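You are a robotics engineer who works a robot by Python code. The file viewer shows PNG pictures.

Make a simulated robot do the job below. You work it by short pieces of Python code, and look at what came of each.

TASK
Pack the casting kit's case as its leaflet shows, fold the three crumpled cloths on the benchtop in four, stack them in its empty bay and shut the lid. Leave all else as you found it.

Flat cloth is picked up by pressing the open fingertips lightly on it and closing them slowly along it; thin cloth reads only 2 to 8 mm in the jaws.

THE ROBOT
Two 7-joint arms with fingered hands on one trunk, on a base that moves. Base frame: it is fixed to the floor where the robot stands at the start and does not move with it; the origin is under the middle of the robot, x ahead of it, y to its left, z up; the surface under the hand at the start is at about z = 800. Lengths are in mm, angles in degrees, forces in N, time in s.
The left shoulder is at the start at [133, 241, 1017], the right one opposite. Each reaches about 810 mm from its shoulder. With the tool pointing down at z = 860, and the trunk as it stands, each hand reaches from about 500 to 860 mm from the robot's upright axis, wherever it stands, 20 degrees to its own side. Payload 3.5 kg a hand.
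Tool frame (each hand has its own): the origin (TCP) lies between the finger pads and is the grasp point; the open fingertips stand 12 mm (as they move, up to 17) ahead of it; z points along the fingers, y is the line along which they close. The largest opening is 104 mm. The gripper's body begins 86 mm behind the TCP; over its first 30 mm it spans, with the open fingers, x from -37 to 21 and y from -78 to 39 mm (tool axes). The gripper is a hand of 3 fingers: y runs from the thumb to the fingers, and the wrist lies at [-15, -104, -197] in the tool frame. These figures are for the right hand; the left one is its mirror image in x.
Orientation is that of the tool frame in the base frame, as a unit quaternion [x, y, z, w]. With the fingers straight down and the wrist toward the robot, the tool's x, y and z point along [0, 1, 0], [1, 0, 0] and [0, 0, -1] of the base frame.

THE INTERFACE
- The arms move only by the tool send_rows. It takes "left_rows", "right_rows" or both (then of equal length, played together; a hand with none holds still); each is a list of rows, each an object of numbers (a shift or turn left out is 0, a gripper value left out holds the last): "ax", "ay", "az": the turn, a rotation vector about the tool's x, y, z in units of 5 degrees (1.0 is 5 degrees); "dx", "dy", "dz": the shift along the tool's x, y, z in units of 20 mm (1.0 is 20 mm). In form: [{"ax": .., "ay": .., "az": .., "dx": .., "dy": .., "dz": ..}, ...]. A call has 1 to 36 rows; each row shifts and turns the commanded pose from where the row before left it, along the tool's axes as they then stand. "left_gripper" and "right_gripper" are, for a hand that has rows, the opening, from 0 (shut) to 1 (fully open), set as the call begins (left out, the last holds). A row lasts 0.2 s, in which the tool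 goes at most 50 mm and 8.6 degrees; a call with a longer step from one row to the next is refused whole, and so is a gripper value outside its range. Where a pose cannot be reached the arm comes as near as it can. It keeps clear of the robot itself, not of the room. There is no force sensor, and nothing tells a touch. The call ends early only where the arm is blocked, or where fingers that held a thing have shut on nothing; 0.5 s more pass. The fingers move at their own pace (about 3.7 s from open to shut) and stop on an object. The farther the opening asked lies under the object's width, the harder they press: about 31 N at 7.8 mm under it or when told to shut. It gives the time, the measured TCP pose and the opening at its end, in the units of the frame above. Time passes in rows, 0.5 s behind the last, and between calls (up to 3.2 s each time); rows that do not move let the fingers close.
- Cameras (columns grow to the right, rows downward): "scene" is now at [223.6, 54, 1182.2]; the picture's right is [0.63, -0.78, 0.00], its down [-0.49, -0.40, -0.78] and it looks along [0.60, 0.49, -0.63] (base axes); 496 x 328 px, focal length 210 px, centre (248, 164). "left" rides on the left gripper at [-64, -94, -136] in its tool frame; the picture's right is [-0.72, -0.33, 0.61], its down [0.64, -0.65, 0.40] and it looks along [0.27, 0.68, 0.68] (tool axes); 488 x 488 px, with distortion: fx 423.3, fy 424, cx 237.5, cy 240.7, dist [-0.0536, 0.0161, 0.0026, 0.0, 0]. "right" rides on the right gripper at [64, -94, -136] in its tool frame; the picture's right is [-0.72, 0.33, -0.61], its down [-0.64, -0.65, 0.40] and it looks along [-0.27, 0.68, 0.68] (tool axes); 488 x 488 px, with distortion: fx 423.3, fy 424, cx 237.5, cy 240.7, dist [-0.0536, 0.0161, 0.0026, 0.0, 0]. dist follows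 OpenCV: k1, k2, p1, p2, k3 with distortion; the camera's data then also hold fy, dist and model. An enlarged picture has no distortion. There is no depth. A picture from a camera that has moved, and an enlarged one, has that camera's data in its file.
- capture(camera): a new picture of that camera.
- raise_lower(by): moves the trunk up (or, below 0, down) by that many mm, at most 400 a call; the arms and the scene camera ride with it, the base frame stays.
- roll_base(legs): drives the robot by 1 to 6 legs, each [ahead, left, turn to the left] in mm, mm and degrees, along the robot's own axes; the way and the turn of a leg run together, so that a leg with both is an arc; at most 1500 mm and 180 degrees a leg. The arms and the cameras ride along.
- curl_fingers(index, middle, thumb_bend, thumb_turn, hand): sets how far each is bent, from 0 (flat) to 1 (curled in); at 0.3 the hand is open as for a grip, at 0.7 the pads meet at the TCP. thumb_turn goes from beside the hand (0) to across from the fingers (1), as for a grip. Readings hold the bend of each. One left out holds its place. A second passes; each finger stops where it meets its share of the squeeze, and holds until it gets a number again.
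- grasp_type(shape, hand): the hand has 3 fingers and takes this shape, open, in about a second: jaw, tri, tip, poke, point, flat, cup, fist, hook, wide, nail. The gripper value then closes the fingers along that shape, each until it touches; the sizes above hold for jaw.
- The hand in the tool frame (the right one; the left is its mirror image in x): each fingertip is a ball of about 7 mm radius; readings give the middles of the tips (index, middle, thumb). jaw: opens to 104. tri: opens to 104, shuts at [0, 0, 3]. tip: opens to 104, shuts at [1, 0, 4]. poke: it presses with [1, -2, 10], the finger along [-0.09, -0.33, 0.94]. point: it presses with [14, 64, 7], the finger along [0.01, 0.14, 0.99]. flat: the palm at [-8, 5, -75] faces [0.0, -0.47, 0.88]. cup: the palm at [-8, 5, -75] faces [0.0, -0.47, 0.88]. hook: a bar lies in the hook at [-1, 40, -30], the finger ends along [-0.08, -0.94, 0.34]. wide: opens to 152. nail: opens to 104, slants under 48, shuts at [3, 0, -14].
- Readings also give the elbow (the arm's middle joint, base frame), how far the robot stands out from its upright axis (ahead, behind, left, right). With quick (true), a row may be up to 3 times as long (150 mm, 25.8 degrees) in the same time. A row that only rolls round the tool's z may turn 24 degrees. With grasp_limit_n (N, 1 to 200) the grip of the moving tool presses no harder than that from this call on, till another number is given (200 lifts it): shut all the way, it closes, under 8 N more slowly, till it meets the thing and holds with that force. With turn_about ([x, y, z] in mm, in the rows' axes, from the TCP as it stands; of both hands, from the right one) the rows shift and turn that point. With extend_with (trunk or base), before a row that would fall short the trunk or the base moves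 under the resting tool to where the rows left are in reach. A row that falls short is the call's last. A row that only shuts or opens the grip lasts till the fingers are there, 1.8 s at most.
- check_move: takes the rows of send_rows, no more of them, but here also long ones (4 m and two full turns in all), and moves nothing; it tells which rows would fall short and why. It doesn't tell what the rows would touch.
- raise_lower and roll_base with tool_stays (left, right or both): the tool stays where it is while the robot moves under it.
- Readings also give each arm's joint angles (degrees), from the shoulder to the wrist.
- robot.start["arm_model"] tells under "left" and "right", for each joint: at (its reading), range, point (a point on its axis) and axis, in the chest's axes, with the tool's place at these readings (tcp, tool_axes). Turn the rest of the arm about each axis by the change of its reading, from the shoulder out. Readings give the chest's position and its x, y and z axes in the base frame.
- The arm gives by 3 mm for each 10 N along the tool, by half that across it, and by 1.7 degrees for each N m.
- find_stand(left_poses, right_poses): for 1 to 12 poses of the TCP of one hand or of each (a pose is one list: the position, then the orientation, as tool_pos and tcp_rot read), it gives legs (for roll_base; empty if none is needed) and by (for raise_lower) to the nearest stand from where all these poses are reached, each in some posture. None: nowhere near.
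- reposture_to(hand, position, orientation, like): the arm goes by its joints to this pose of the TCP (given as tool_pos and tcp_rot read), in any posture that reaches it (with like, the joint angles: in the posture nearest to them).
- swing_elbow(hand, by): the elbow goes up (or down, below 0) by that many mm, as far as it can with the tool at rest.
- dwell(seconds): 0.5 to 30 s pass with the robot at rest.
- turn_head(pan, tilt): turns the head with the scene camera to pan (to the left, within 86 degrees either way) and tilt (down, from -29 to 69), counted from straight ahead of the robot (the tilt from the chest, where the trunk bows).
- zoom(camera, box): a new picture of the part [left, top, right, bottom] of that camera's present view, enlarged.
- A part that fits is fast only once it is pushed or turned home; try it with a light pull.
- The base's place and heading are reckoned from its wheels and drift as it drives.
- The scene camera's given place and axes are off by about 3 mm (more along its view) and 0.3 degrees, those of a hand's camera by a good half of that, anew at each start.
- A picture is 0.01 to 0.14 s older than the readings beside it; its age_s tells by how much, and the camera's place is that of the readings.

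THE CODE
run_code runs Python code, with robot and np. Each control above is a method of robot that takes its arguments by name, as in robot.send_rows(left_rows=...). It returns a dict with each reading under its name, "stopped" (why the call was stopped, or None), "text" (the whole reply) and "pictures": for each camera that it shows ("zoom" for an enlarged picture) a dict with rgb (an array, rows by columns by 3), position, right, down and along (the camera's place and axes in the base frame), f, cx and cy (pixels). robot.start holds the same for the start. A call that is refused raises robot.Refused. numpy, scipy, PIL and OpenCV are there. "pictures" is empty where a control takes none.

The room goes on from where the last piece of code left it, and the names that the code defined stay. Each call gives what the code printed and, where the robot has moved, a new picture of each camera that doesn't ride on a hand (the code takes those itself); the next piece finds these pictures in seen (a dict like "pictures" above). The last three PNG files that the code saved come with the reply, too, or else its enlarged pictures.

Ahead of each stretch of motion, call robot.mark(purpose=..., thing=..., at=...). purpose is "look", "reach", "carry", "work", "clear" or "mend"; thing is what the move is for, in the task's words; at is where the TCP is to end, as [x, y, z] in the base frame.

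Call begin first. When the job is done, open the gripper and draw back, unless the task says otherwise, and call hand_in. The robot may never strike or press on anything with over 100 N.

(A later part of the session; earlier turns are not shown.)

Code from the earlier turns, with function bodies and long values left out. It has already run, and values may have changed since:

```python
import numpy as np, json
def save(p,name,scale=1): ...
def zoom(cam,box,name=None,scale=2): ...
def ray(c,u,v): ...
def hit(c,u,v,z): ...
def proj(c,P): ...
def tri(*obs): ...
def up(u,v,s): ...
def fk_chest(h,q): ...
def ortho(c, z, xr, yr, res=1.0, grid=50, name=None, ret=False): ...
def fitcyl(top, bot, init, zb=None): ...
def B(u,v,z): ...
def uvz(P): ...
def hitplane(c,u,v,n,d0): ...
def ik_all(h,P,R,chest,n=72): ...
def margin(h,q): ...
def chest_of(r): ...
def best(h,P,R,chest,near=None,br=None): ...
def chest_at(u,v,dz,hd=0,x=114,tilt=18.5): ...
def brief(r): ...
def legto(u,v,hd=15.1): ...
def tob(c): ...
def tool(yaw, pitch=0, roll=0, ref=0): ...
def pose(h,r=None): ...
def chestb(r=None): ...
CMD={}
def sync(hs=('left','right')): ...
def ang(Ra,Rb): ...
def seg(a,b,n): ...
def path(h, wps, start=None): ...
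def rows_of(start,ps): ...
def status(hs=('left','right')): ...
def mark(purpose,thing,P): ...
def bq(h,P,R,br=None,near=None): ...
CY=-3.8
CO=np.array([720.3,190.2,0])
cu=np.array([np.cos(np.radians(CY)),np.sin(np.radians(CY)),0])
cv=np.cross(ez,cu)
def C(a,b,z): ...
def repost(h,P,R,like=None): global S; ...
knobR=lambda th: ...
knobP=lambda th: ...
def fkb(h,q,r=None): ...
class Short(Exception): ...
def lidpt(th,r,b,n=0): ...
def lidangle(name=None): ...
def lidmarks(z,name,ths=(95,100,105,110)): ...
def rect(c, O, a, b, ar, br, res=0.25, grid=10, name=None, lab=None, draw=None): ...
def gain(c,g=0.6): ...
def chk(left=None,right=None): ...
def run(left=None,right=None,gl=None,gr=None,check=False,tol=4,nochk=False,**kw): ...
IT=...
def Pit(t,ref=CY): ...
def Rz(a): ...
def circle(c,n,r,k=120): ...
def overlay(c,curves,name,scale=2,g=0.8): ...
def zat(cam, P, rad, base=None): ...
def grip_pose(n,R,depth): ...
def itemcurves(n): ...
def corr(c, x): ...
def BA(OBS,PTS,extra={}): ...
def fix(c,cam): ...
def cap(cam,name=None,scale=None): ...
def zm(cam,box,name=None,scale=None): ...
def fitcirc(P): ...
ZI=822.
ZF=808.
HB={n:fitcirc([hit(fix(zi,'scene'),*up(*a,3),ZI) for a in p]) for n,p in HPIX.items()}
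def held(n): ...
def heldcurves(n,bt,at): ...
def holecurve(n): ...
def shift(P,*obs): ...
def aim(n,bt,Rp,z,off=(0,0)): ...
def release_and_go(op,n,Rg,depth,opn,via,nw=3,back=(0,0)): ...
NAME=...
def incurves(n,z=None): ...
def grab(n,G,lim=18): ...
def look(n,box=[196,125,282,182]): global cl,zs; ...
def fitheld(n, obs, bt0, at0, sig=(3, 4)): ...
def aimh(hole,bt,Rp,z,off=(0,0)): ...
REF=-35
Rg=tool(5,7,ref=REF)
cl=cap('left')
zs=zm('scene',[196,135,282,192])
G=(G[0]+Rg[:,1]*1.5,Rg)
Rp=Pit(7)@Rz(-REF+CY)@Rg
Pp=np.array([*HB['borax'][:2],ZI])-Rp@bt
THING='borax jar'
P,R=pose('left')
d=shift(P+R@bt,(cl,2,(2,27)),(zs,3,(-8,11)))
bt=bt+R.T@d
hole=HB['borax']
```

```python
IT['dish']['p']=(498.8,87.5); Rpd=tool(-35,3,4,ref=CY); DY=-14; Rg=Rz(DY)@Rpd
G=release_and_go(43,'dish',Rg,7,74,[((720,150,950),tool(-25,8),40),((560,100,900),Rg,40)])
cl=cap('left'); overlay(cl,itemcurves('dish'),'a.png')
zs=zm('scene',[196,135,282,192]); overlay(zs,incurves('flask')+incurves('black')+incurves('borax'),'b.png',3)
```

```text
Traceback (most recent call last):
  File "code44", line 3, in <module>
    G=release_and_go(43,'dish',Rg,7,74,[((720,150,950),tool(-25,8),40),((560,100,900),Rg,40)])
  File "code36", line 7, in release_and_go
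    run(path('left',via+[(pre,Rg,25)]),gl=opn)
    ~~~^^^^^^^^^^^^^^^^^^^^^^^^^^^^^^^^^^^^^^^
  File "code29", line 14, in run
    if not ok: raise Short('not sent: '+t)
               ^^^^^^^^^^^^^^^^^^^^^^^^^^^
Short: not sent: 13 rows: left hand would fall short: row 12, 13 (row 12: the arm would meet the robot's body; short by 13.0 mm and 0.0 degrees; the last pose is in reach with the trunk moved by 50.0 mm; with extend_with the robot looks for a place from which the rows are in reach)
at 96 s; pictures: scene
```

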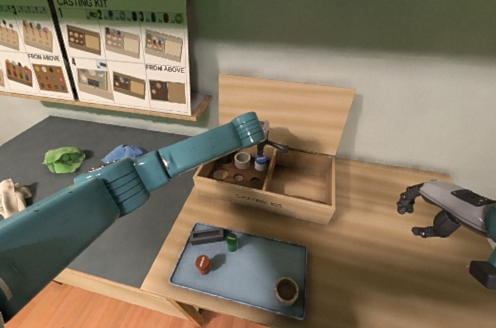

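```python
for DY in(-25,-35,-45,-55):
    Rg=Rz(DY)@Rpd; G=grip_pose('dish',Rg,7)
    pl=path('left',[((720,150,950),tool(-35,8),40),((560,100,895),Rg,40),(G[0]+[0,0,35],Rg,25),G,(G[0]+[5,0,30],Rg),((600,150,900),Rg)])
    print(DY,chk(pl))
```

```text
-25 (False, "19 rows: left hand would fall short: row 13 (row 13: the arm would meet the robot's body; short by 21.0 mm and 0.0 degrees; another posture of the arm reaches the last pose; with extend_with the robot looks for a place from which the rows are in reach)")
-35 (True, '19 rows: every row is in reach')
-45 (True, '20 rows: every row is in reach')
-55 (True, '22 rows: every row is in reach')
at 96 s; pictures: scene
```

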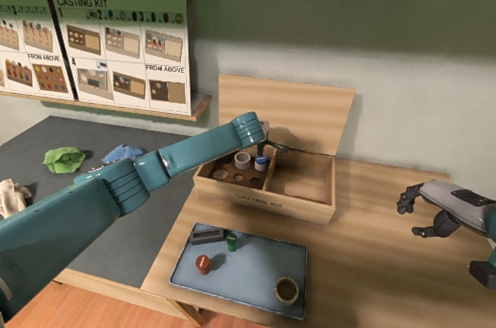

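```python
DY=-45; Rg=Rz(DY)@Rpd; G=grip_pose('dish',Rg,7)
mark('reach',NAME['dish'],G[0])
run(path('left',[((720,150,950),tool(-35,8),40),((560,100,895),Rg,40),(G[0]+[0,0,35],Rg,25)]),gl=74)
cl=cap('left'); overlay(cl,itemcurves('dish'),'a.png')
zs=zm('scene',[196,135,282,192]); overlay(zs,incurves('flask')+incurves('black')+incurves('borax'),'b.png',3)
```

```text
left at [497.7  86.  865. ] err [ 0.8 -1.3  0.3] 0.5 open 74.6 q [59, 25, -89, 124, 40, -61, 14]
at 99 s; pictures: scene, a.png, b.png
```

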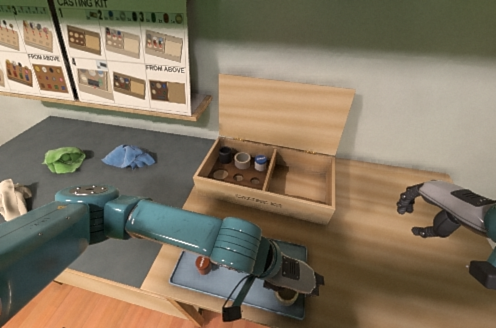

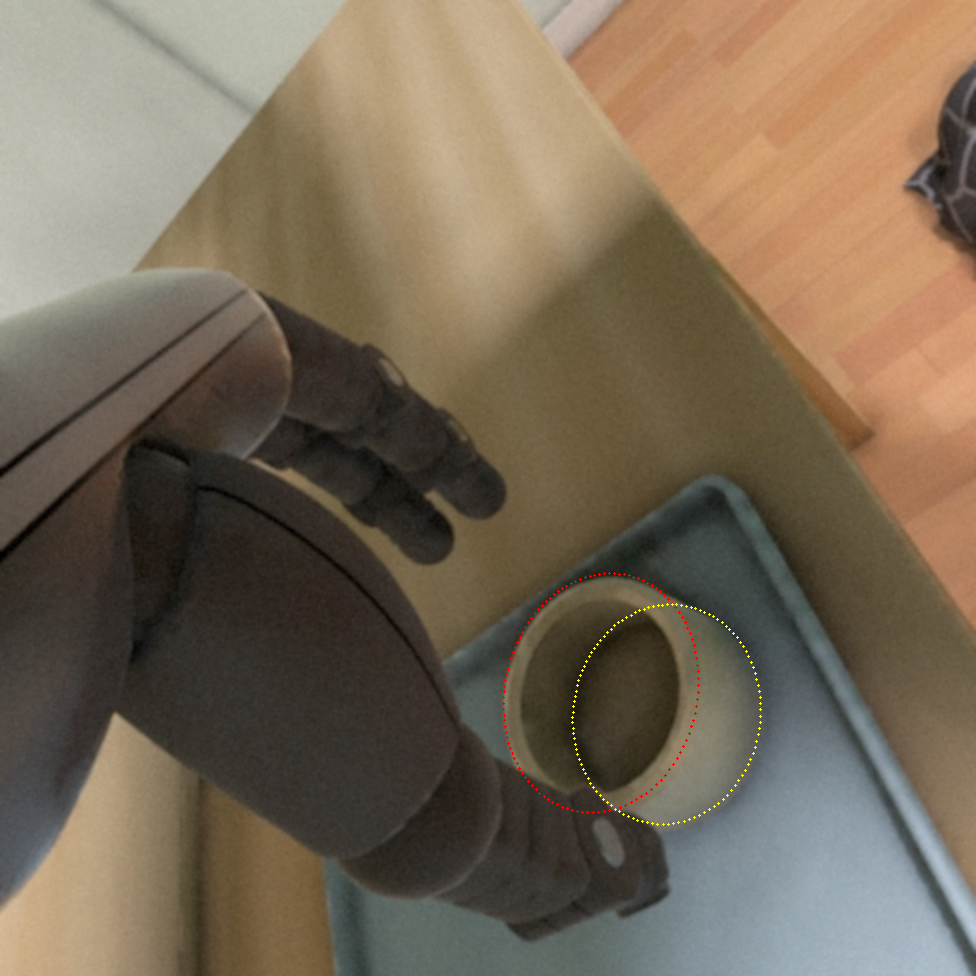

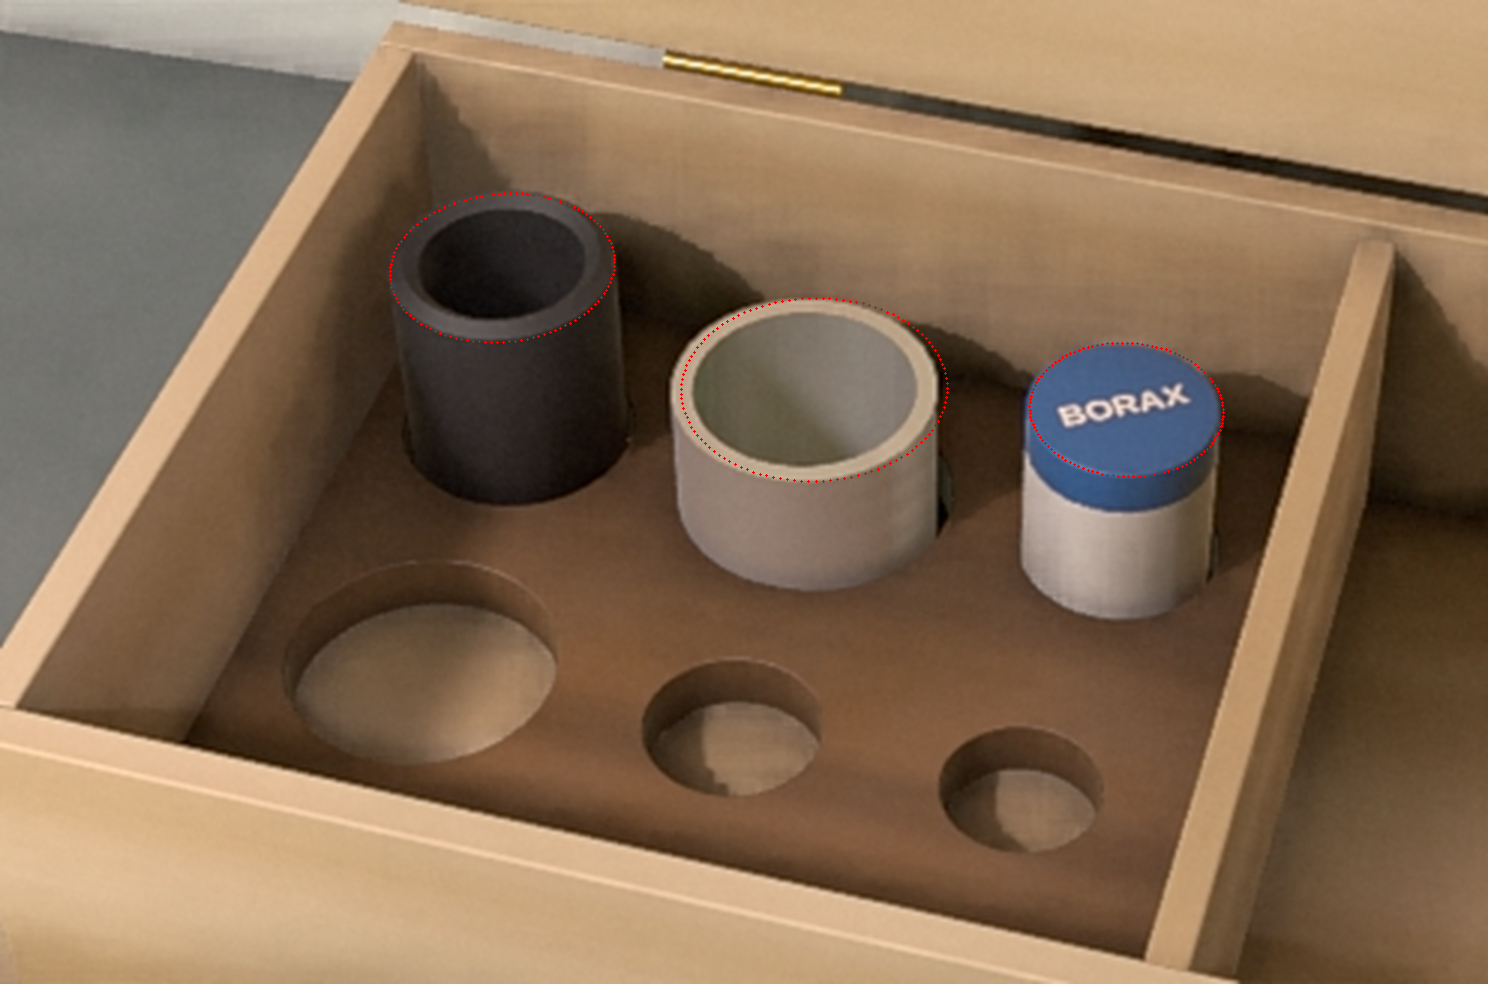

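```python
IT['dish']['p']=(498.3,88.0); G=grip_pose('dish',Rg,7.5)
bt,at=grab('dish',G,15)
Rp=Rpd; Pp=np.array([*HB['dish'][:2],ZI])-Rp@bt
THING='melting dish'; mark('carry',THING,Pp+[0,0,-10])
run(path('left',[(G[0]+[5,0,30],Rg,15),((570,125,905),Rz(10)@Rg,30),((670,215,938),Rz(25)@Rg,35),((775,320,932),Rp,35),(Pp+[-12,-6,60],Rp,30),(Pp+[0,0,17],Rp,18)]))
look('dish',[196,135,282,192]); cfull=cap('left','c.png')
```

```text
left at [497.4  86.9 829.4] err [ 1.  -0.9  0.2] 0.6 open 44.4 q [55, 26, -91, 120, 36, -56, 12]
[[-5.6, 26.8, 4.2], [10.4, 28.5, 4.9], [0.3, -33.2, 4.0]]
[-1.16 -1.23 24.62] [ 0.09  0.01 -1.  ]
left at [824.3 348.2 863.8] err [0.6 0.6 0.2] 0.4 open 44.4 q [67, 38, -71, 72, 69, -46, -9]
at 107 s; pictures: scene, a.png, b.png, c.png
```

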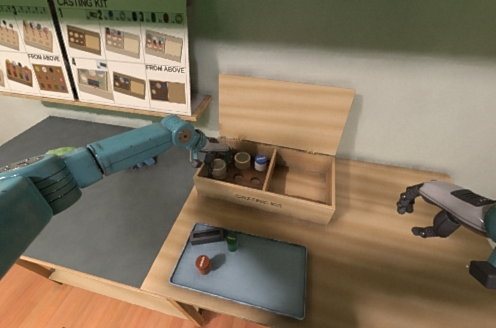

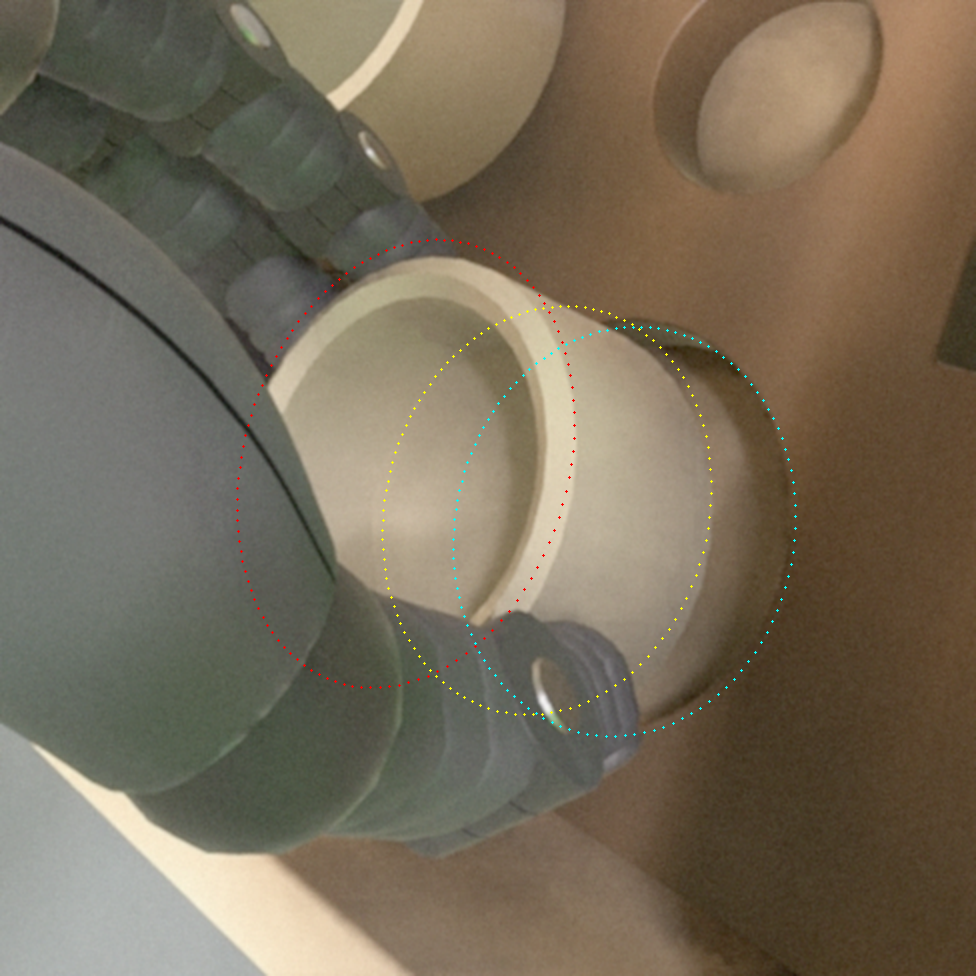

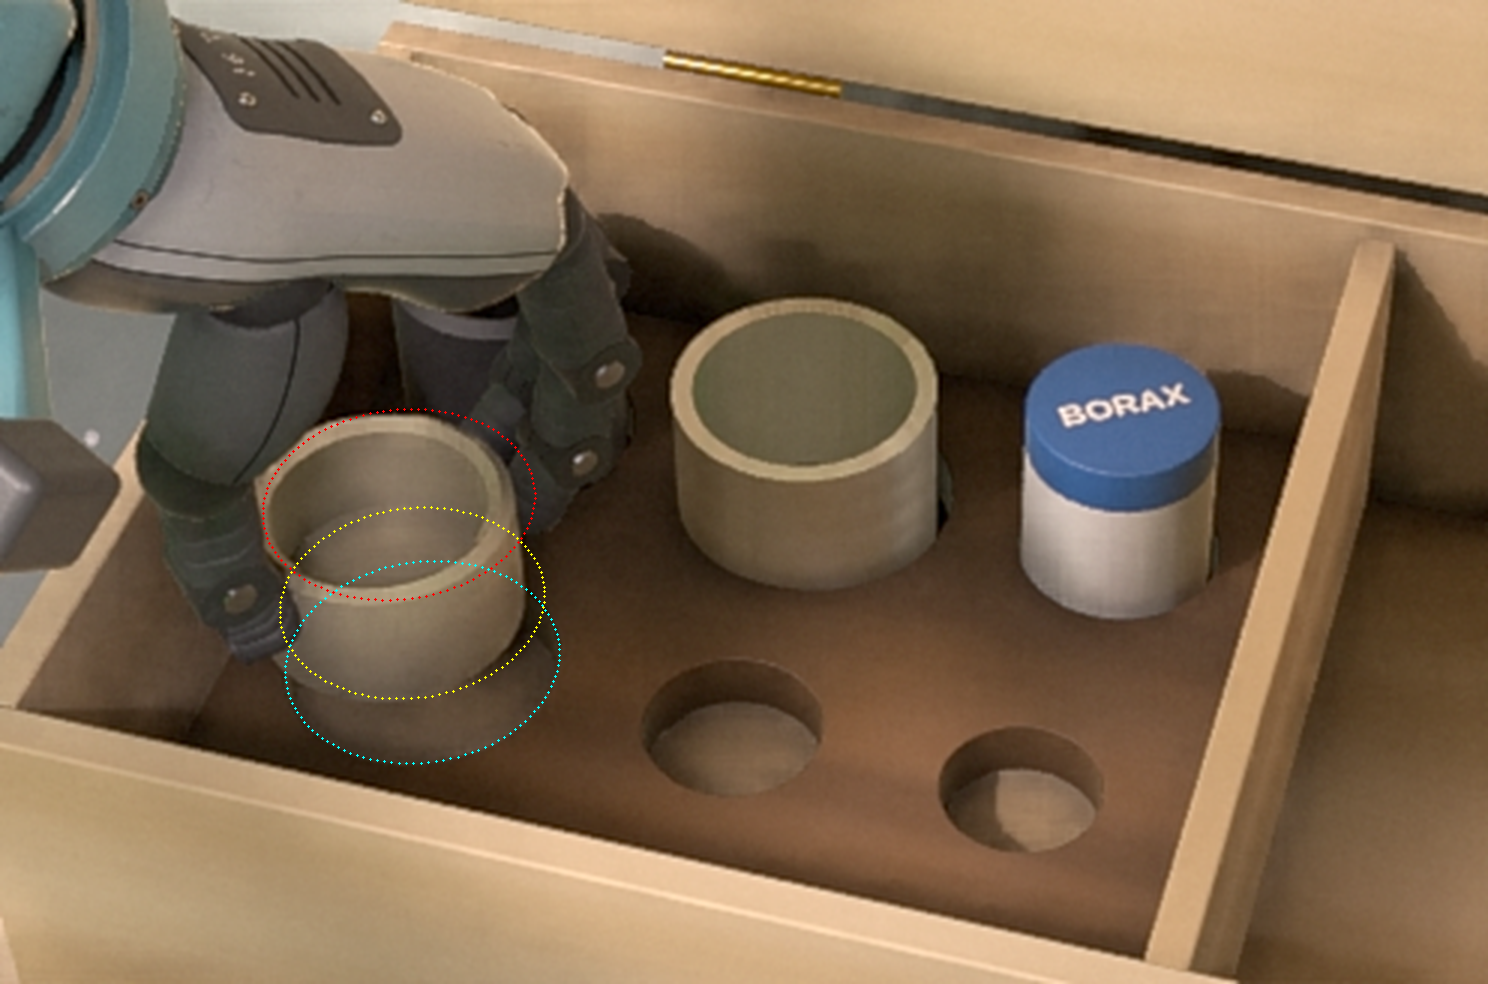

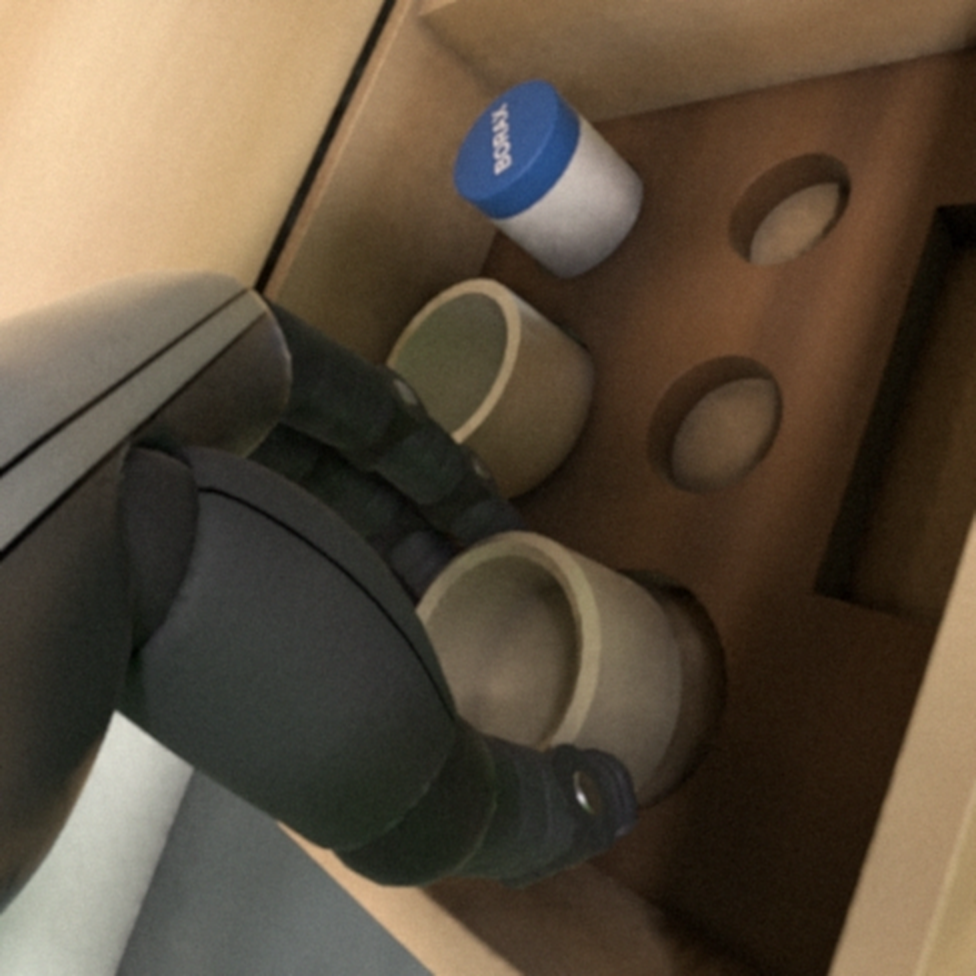

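```python
cslot=cfull; print('slot far corners',hit(cfull,*up(814,594,2),ZI),hit(cfull,*up(936,206,2),ZI))
P,R=pose('left'); d=shift(P+R@bt,(cl,2,(1,23)),(zs,3,(-16,4))); bt=bt+R.T@d
hole=HB['dish']
run(path('left',[(aimh(hole,bt,Rp,ZI+4),Rp,7),(aimh(hole,bt,Rp,ZF+2),Rp,4)]))
look('dish',[196,135,282,192])
```

```text
slot far corners [783.44 317.79 822.  ] [777.45 225.38 822.  ]
shift [-1.53  2.86  0.02] res [ 0.15  0.1   0.08 -0.16  0.01]
left at [825.1 344.5 834.4] err [ 0.5  0.4 -0. ] 0.3 open 44.4 q [65, 36, -72, 68, 68, -42, -11]
at 108 s; pictures: scene, a.png, b.png
```

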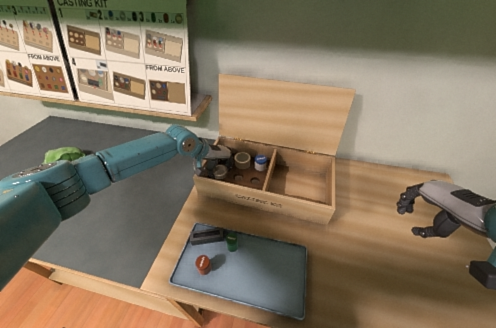

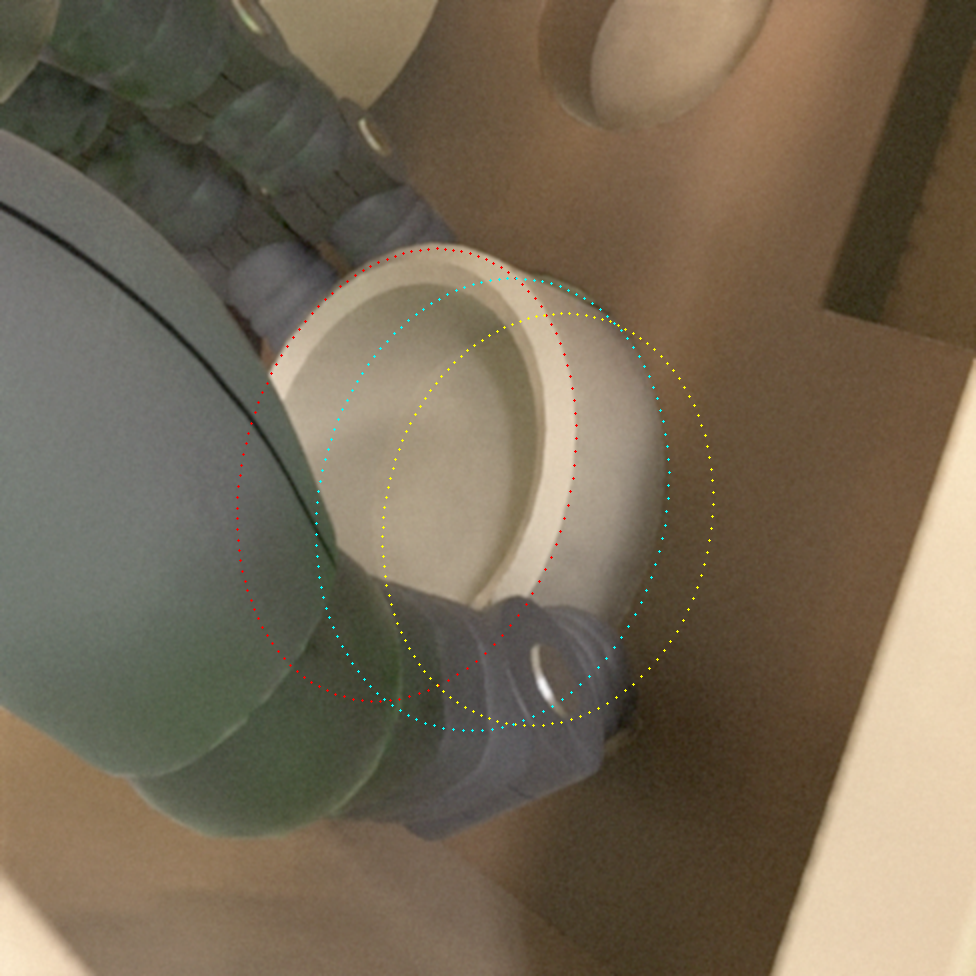

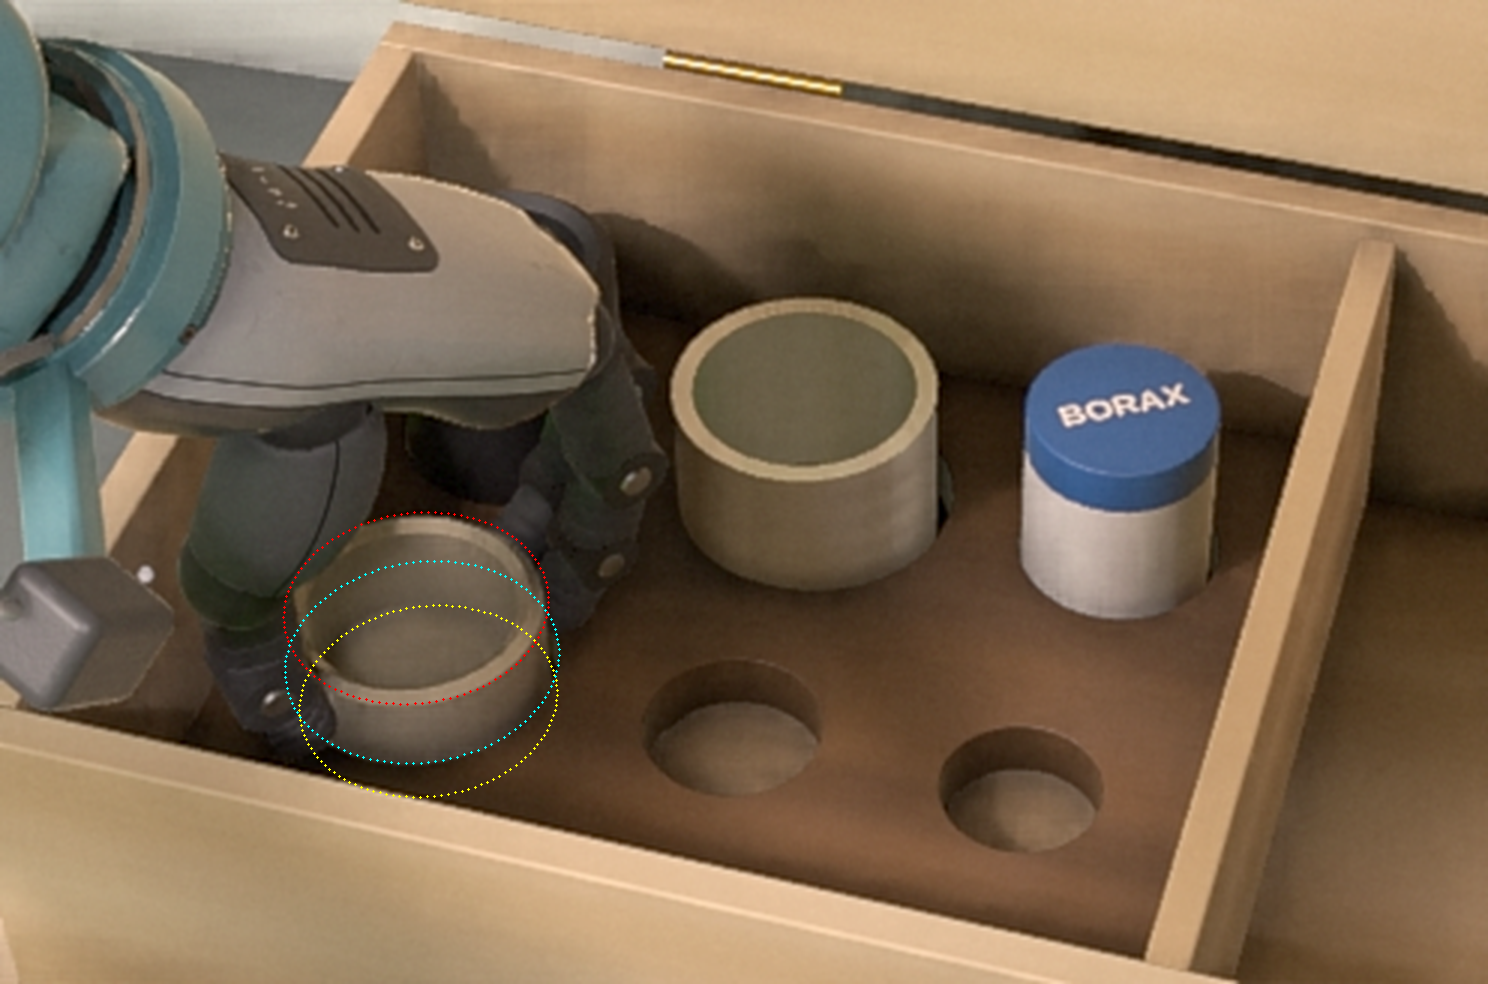

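```python
IT['red']['p']=(512,295); Rpd=tool(-55,0,0,ref=CY); DY=-15; Rg=Rz(DY)@Rpd
def release_and_go(op,n,Rg,depth,opn,via,nw=3,back=(0,0),h=35):
    P,R=CMD['left']; G=grip_pose(n,Rg,depth); pre=G[0]+[4,0,h]
    p1=[CMD['left']]*nw+path('left',[(P+[back[0],back[1],22],R,8),((P[0]-8,P[1]+back[1],max(P[2]+70,922)),R,25)])
    p2=path('left',via+[(pre,Rg,25)],p1[-1]); ok,t=chk(p1+p2+path('left',[G],p2[-1]))
    if not ok: raise Short(t)
    mark('clear',THING,p1[-1][0]); run(p1,gl=op,quiet=True)
    mark('reach',NAME[n],G[0]); run(p2,gl=opn)
    return G
G=release_and_go(57,'red',Rg,9,57,[((680,315,925),tool(-55,0),40),((560,298,898),Rg,40)])
cl=cap('left'); overlay(cl,itemcurves('red')+itemcurves('green'),'a.png')
zs=zm('scene',[196,135,282,192]); overlay(zs,incurves('dish')+incurves('black')+incurves('borax'),'b.png',3)
```

```text
left at [514.5 293.6 878.2] err [-0.  -0.9 -0. ] 0.3 open 57.1 q [52, 69, -76, 135, 65, -45, -10]
at 114 s; pictures: scene, a.png, b.png
```

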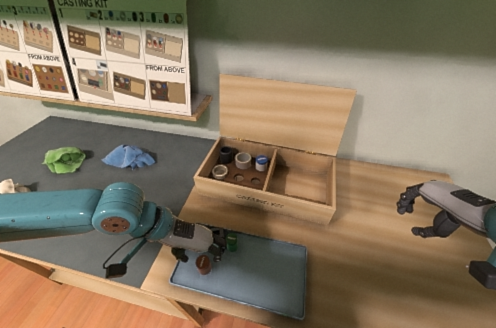

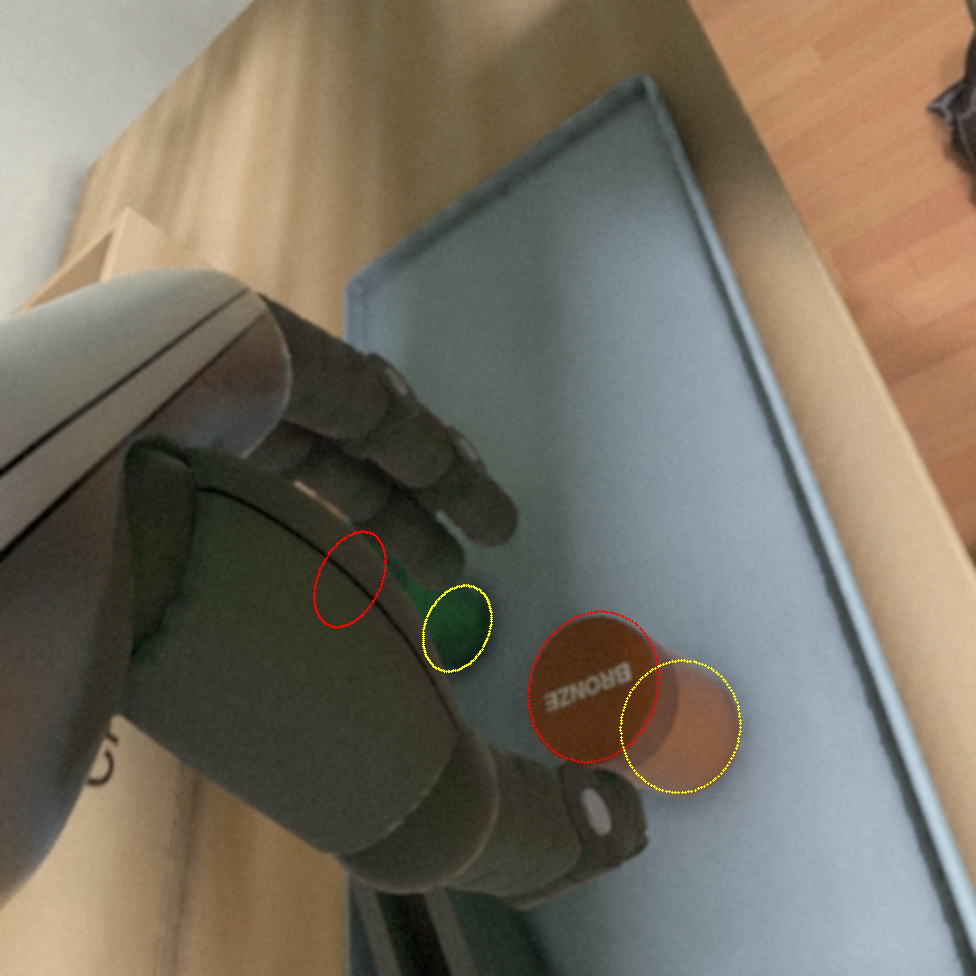

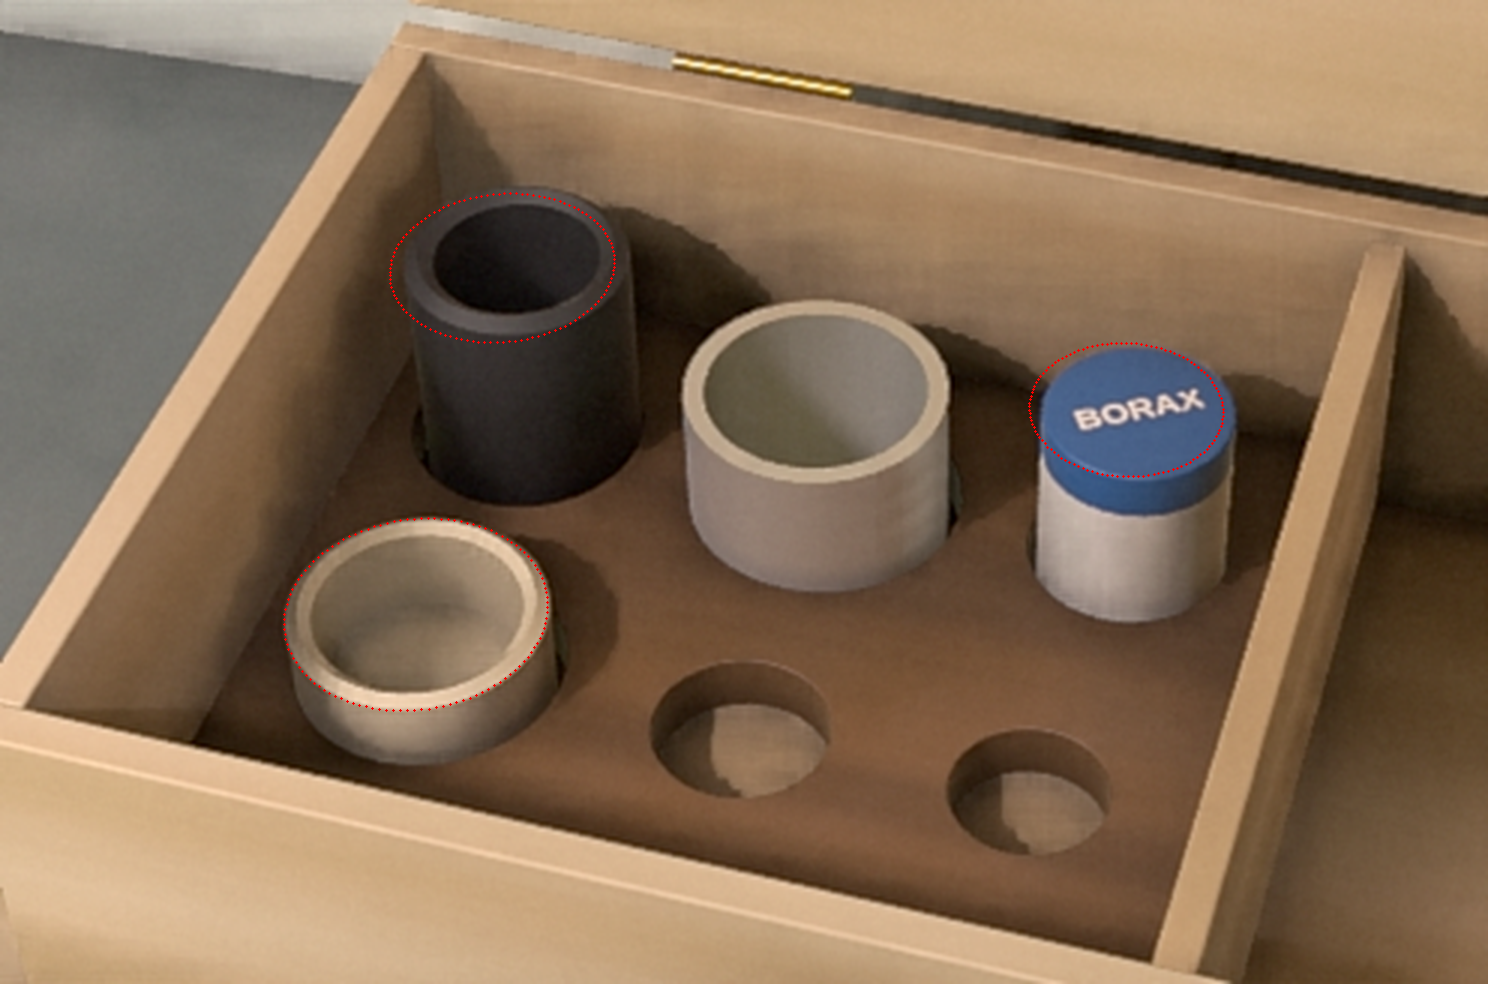

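```python
old=dict(HB)
HB['red']=fitcirc([hit(zs,*up(*a,3),ZI) for a in[(650,735),(748,659),(831,728),(738,798)]]); HB['green']=fitcirc([hit(zs,*up(*a,3),ZI) for a in[(947,793),(1032,728),(1112,790),(1028,855)]])
print(HB['red']-old['red'],HB['green']-old['green'])
G=grip_pose('red',Rg,9); G=(G[0]+Rg[:,1]*1.5,Rg)
bt,at=grab('red',G,12)
Rp=Rpd; Pp=np.array([*HB['red'][:2],ZI])-Rp@bt
THING='bronze jar'; mark('carry',THING,Pp+[0,0,-10])
run(path('left',[(G[0]+[4,0,30],Rg,15),((570,295,915),Rg,30),((680,288,945),Rz(8)@Rg,35),((775,282,938),Rp,35),(Pp+[-8,0,55],Rp,30),(Pp+[0,0,17],Rp,18)]))
look('red',[196,135,282,192]); cfull=cap('left','c.png')
```

```text
[ 0.01 -1.88  0.12] [-0.05 -1.7   0.01]
left at [511.1 292.2 843.4] err [ 0.2 -1.   0.2] 0.2 open 25.9 q [50, 67, -80, 131, 60, -40, -10]
[[-6.1, 16.8, 3.6], [11.0, 18.7, 3.9], [-0.9, -22.7, 2.9]]
[ 1.66 -2.56 38.63] [ 0.  0. -1.]
left at [819.6 277.6 877.4] err [ 1.1  0.7 -0.2] 0.2 open 25.7 q [70, 28, -68, 59, 88, -55, -38]
at 121 s; pictures: scene, a.png, b.png, c.png
```

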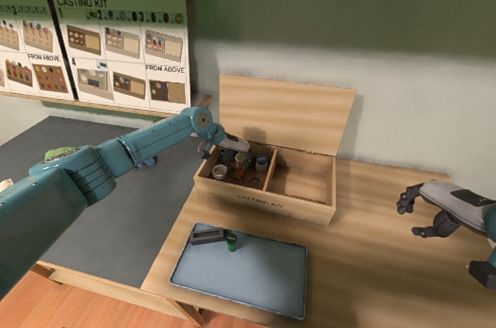

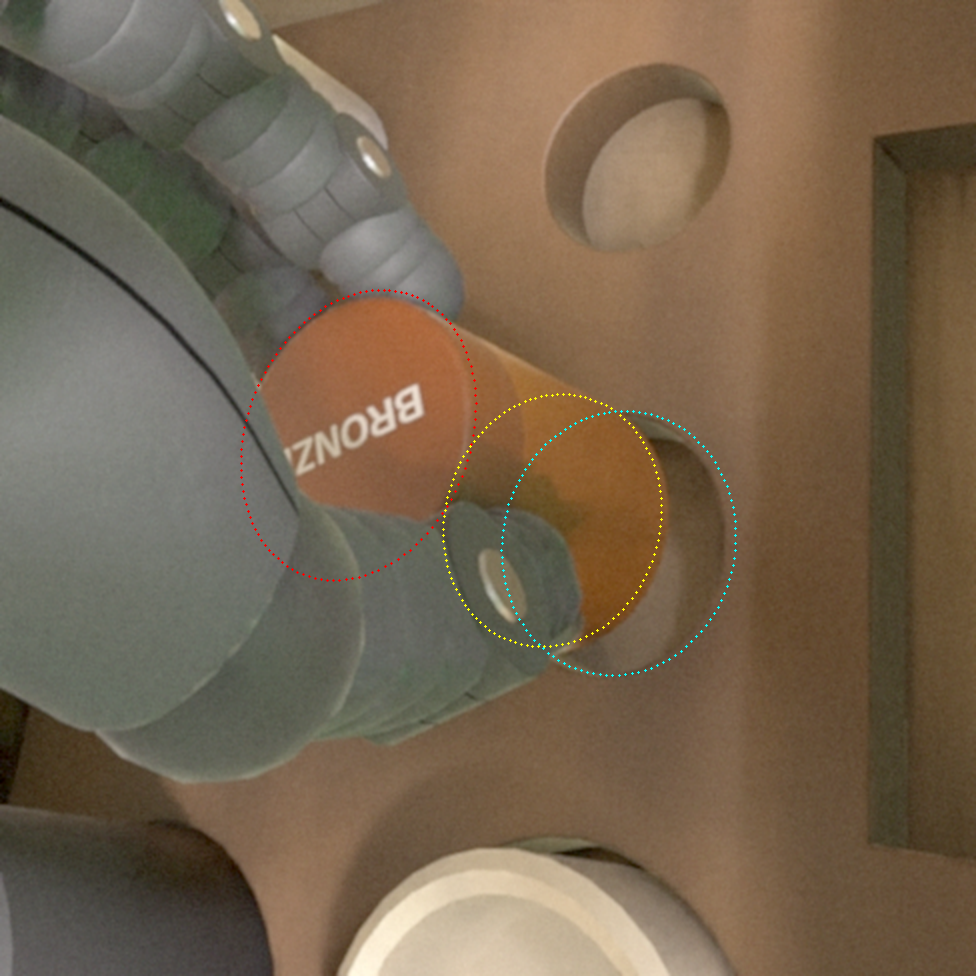

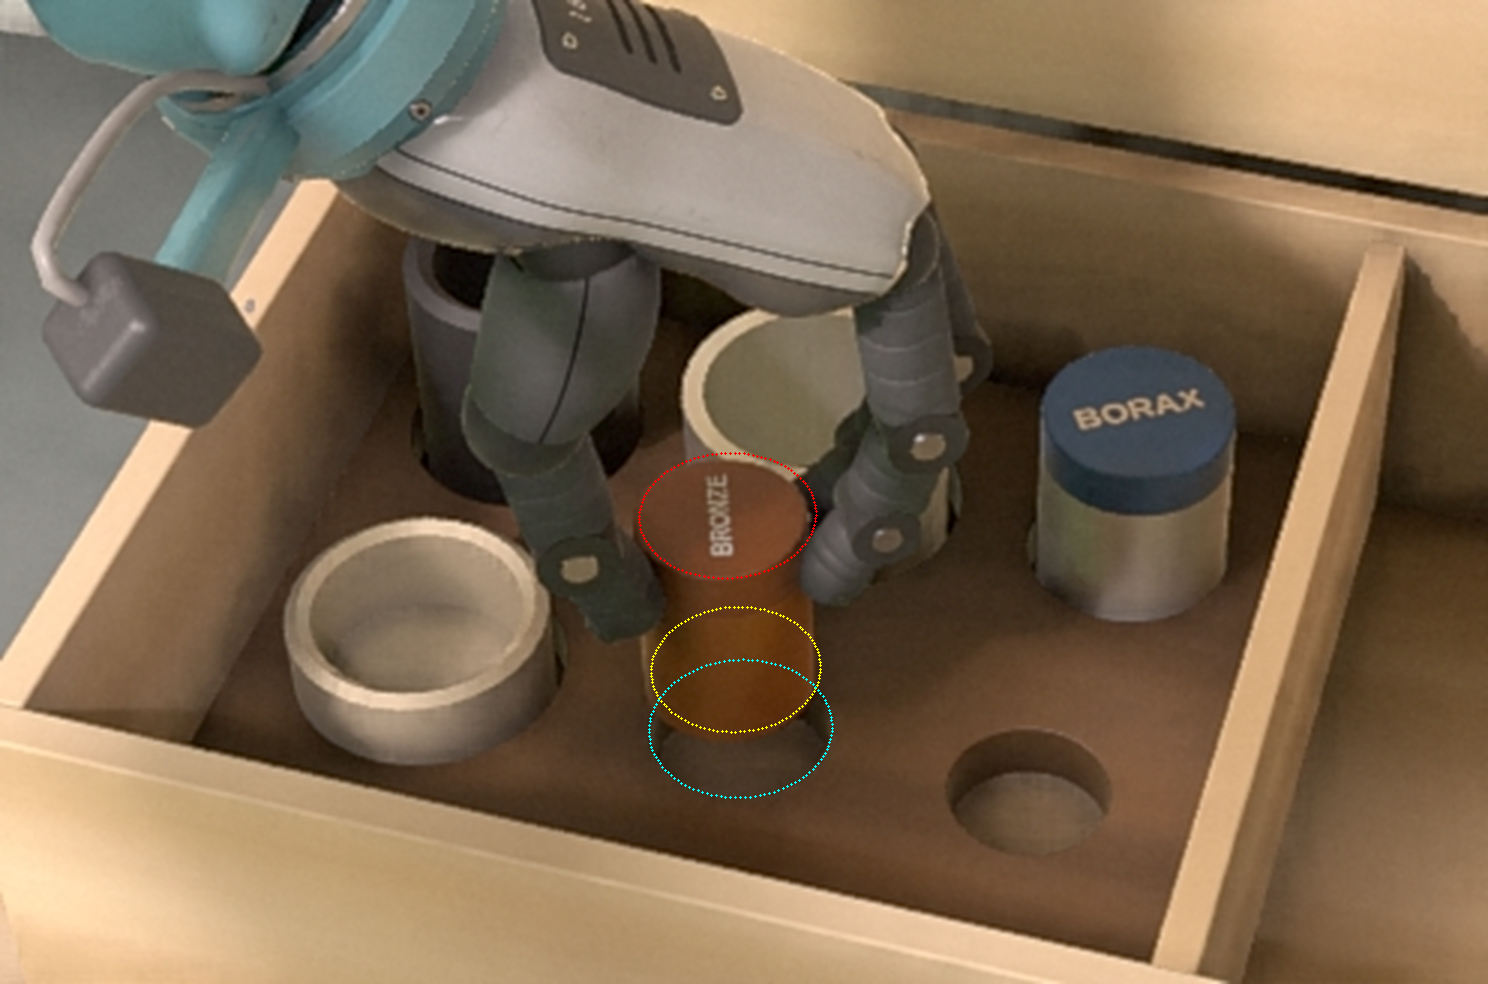

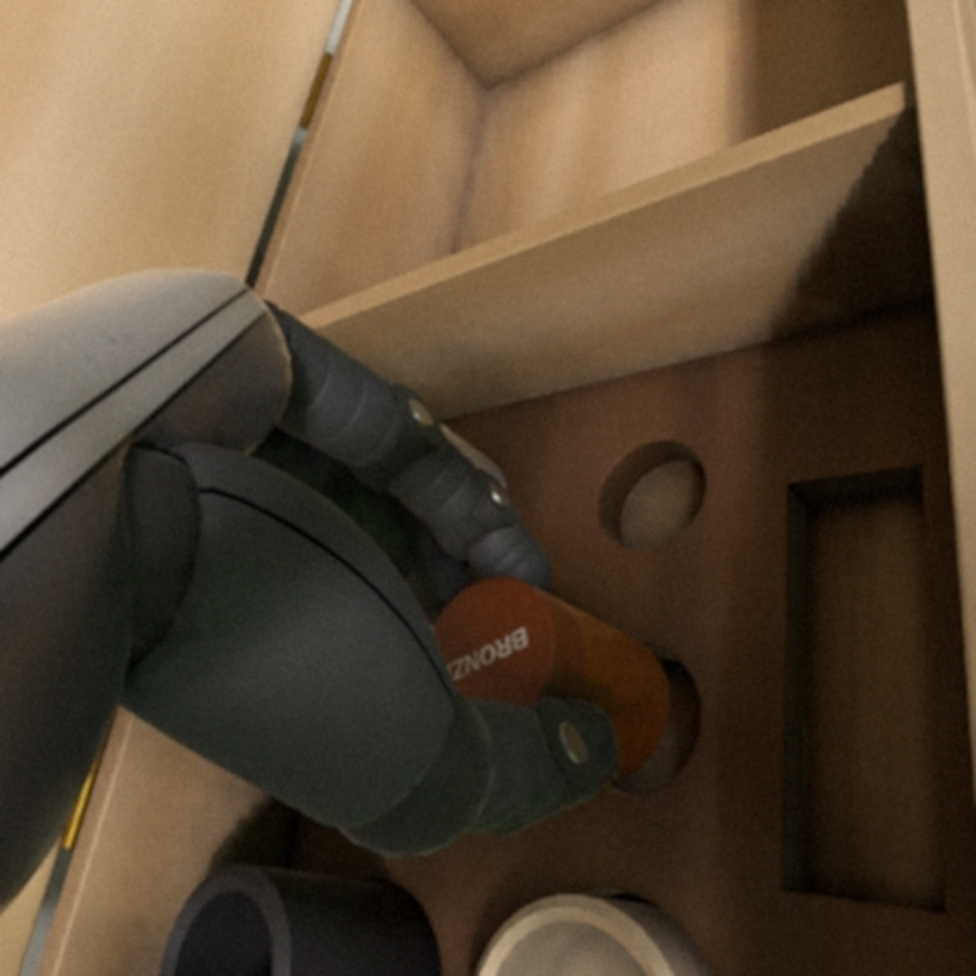

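```python
cslot=cfull; SL=np.array([hit(cfull,*up(*a,2),ZI) for a in[(783,890),(788,484),(921,465),(946,911)]]); print(SL, (SL-CO)@np.stack([cu,cv],1))
P,R=pose('left'); d=shift(P+R@bt,(cl,2,(10,9)),(zs,3,(-8,6))); bt=bt+R.T@d
hole=HB['red']
run(path('left',[(aimh(hole,bt,Rp,ZI+4),Rp,7),(aimh(hole,bt,Rp,ZF+1),Rp,4)]))
look('red',[196,135,282,192])
```

```text
[[784.24 317.25 822.  ]
 [777.34 224.79 822.  ]
 [746.64 226.93 822.  ]
 [753.61 319.13 822.  ]] [[ 55.38 131.01]
 [ 54.62  38.3 ]
 [ 23.85  38.39]
 [ 24.69 130.85]]
shift [-1.65  1.26 -0.12] res [ 0.1  -0.02 -0.   -0.11 -0.06]
left at [820.4 275.3 848.3] err [1.2 0.3 0.3] 0.2 open 25.7 q [69, 25, -70, 54, 90, -52, -42]
at 123 s; pictures: scene, a.png, b.png
```

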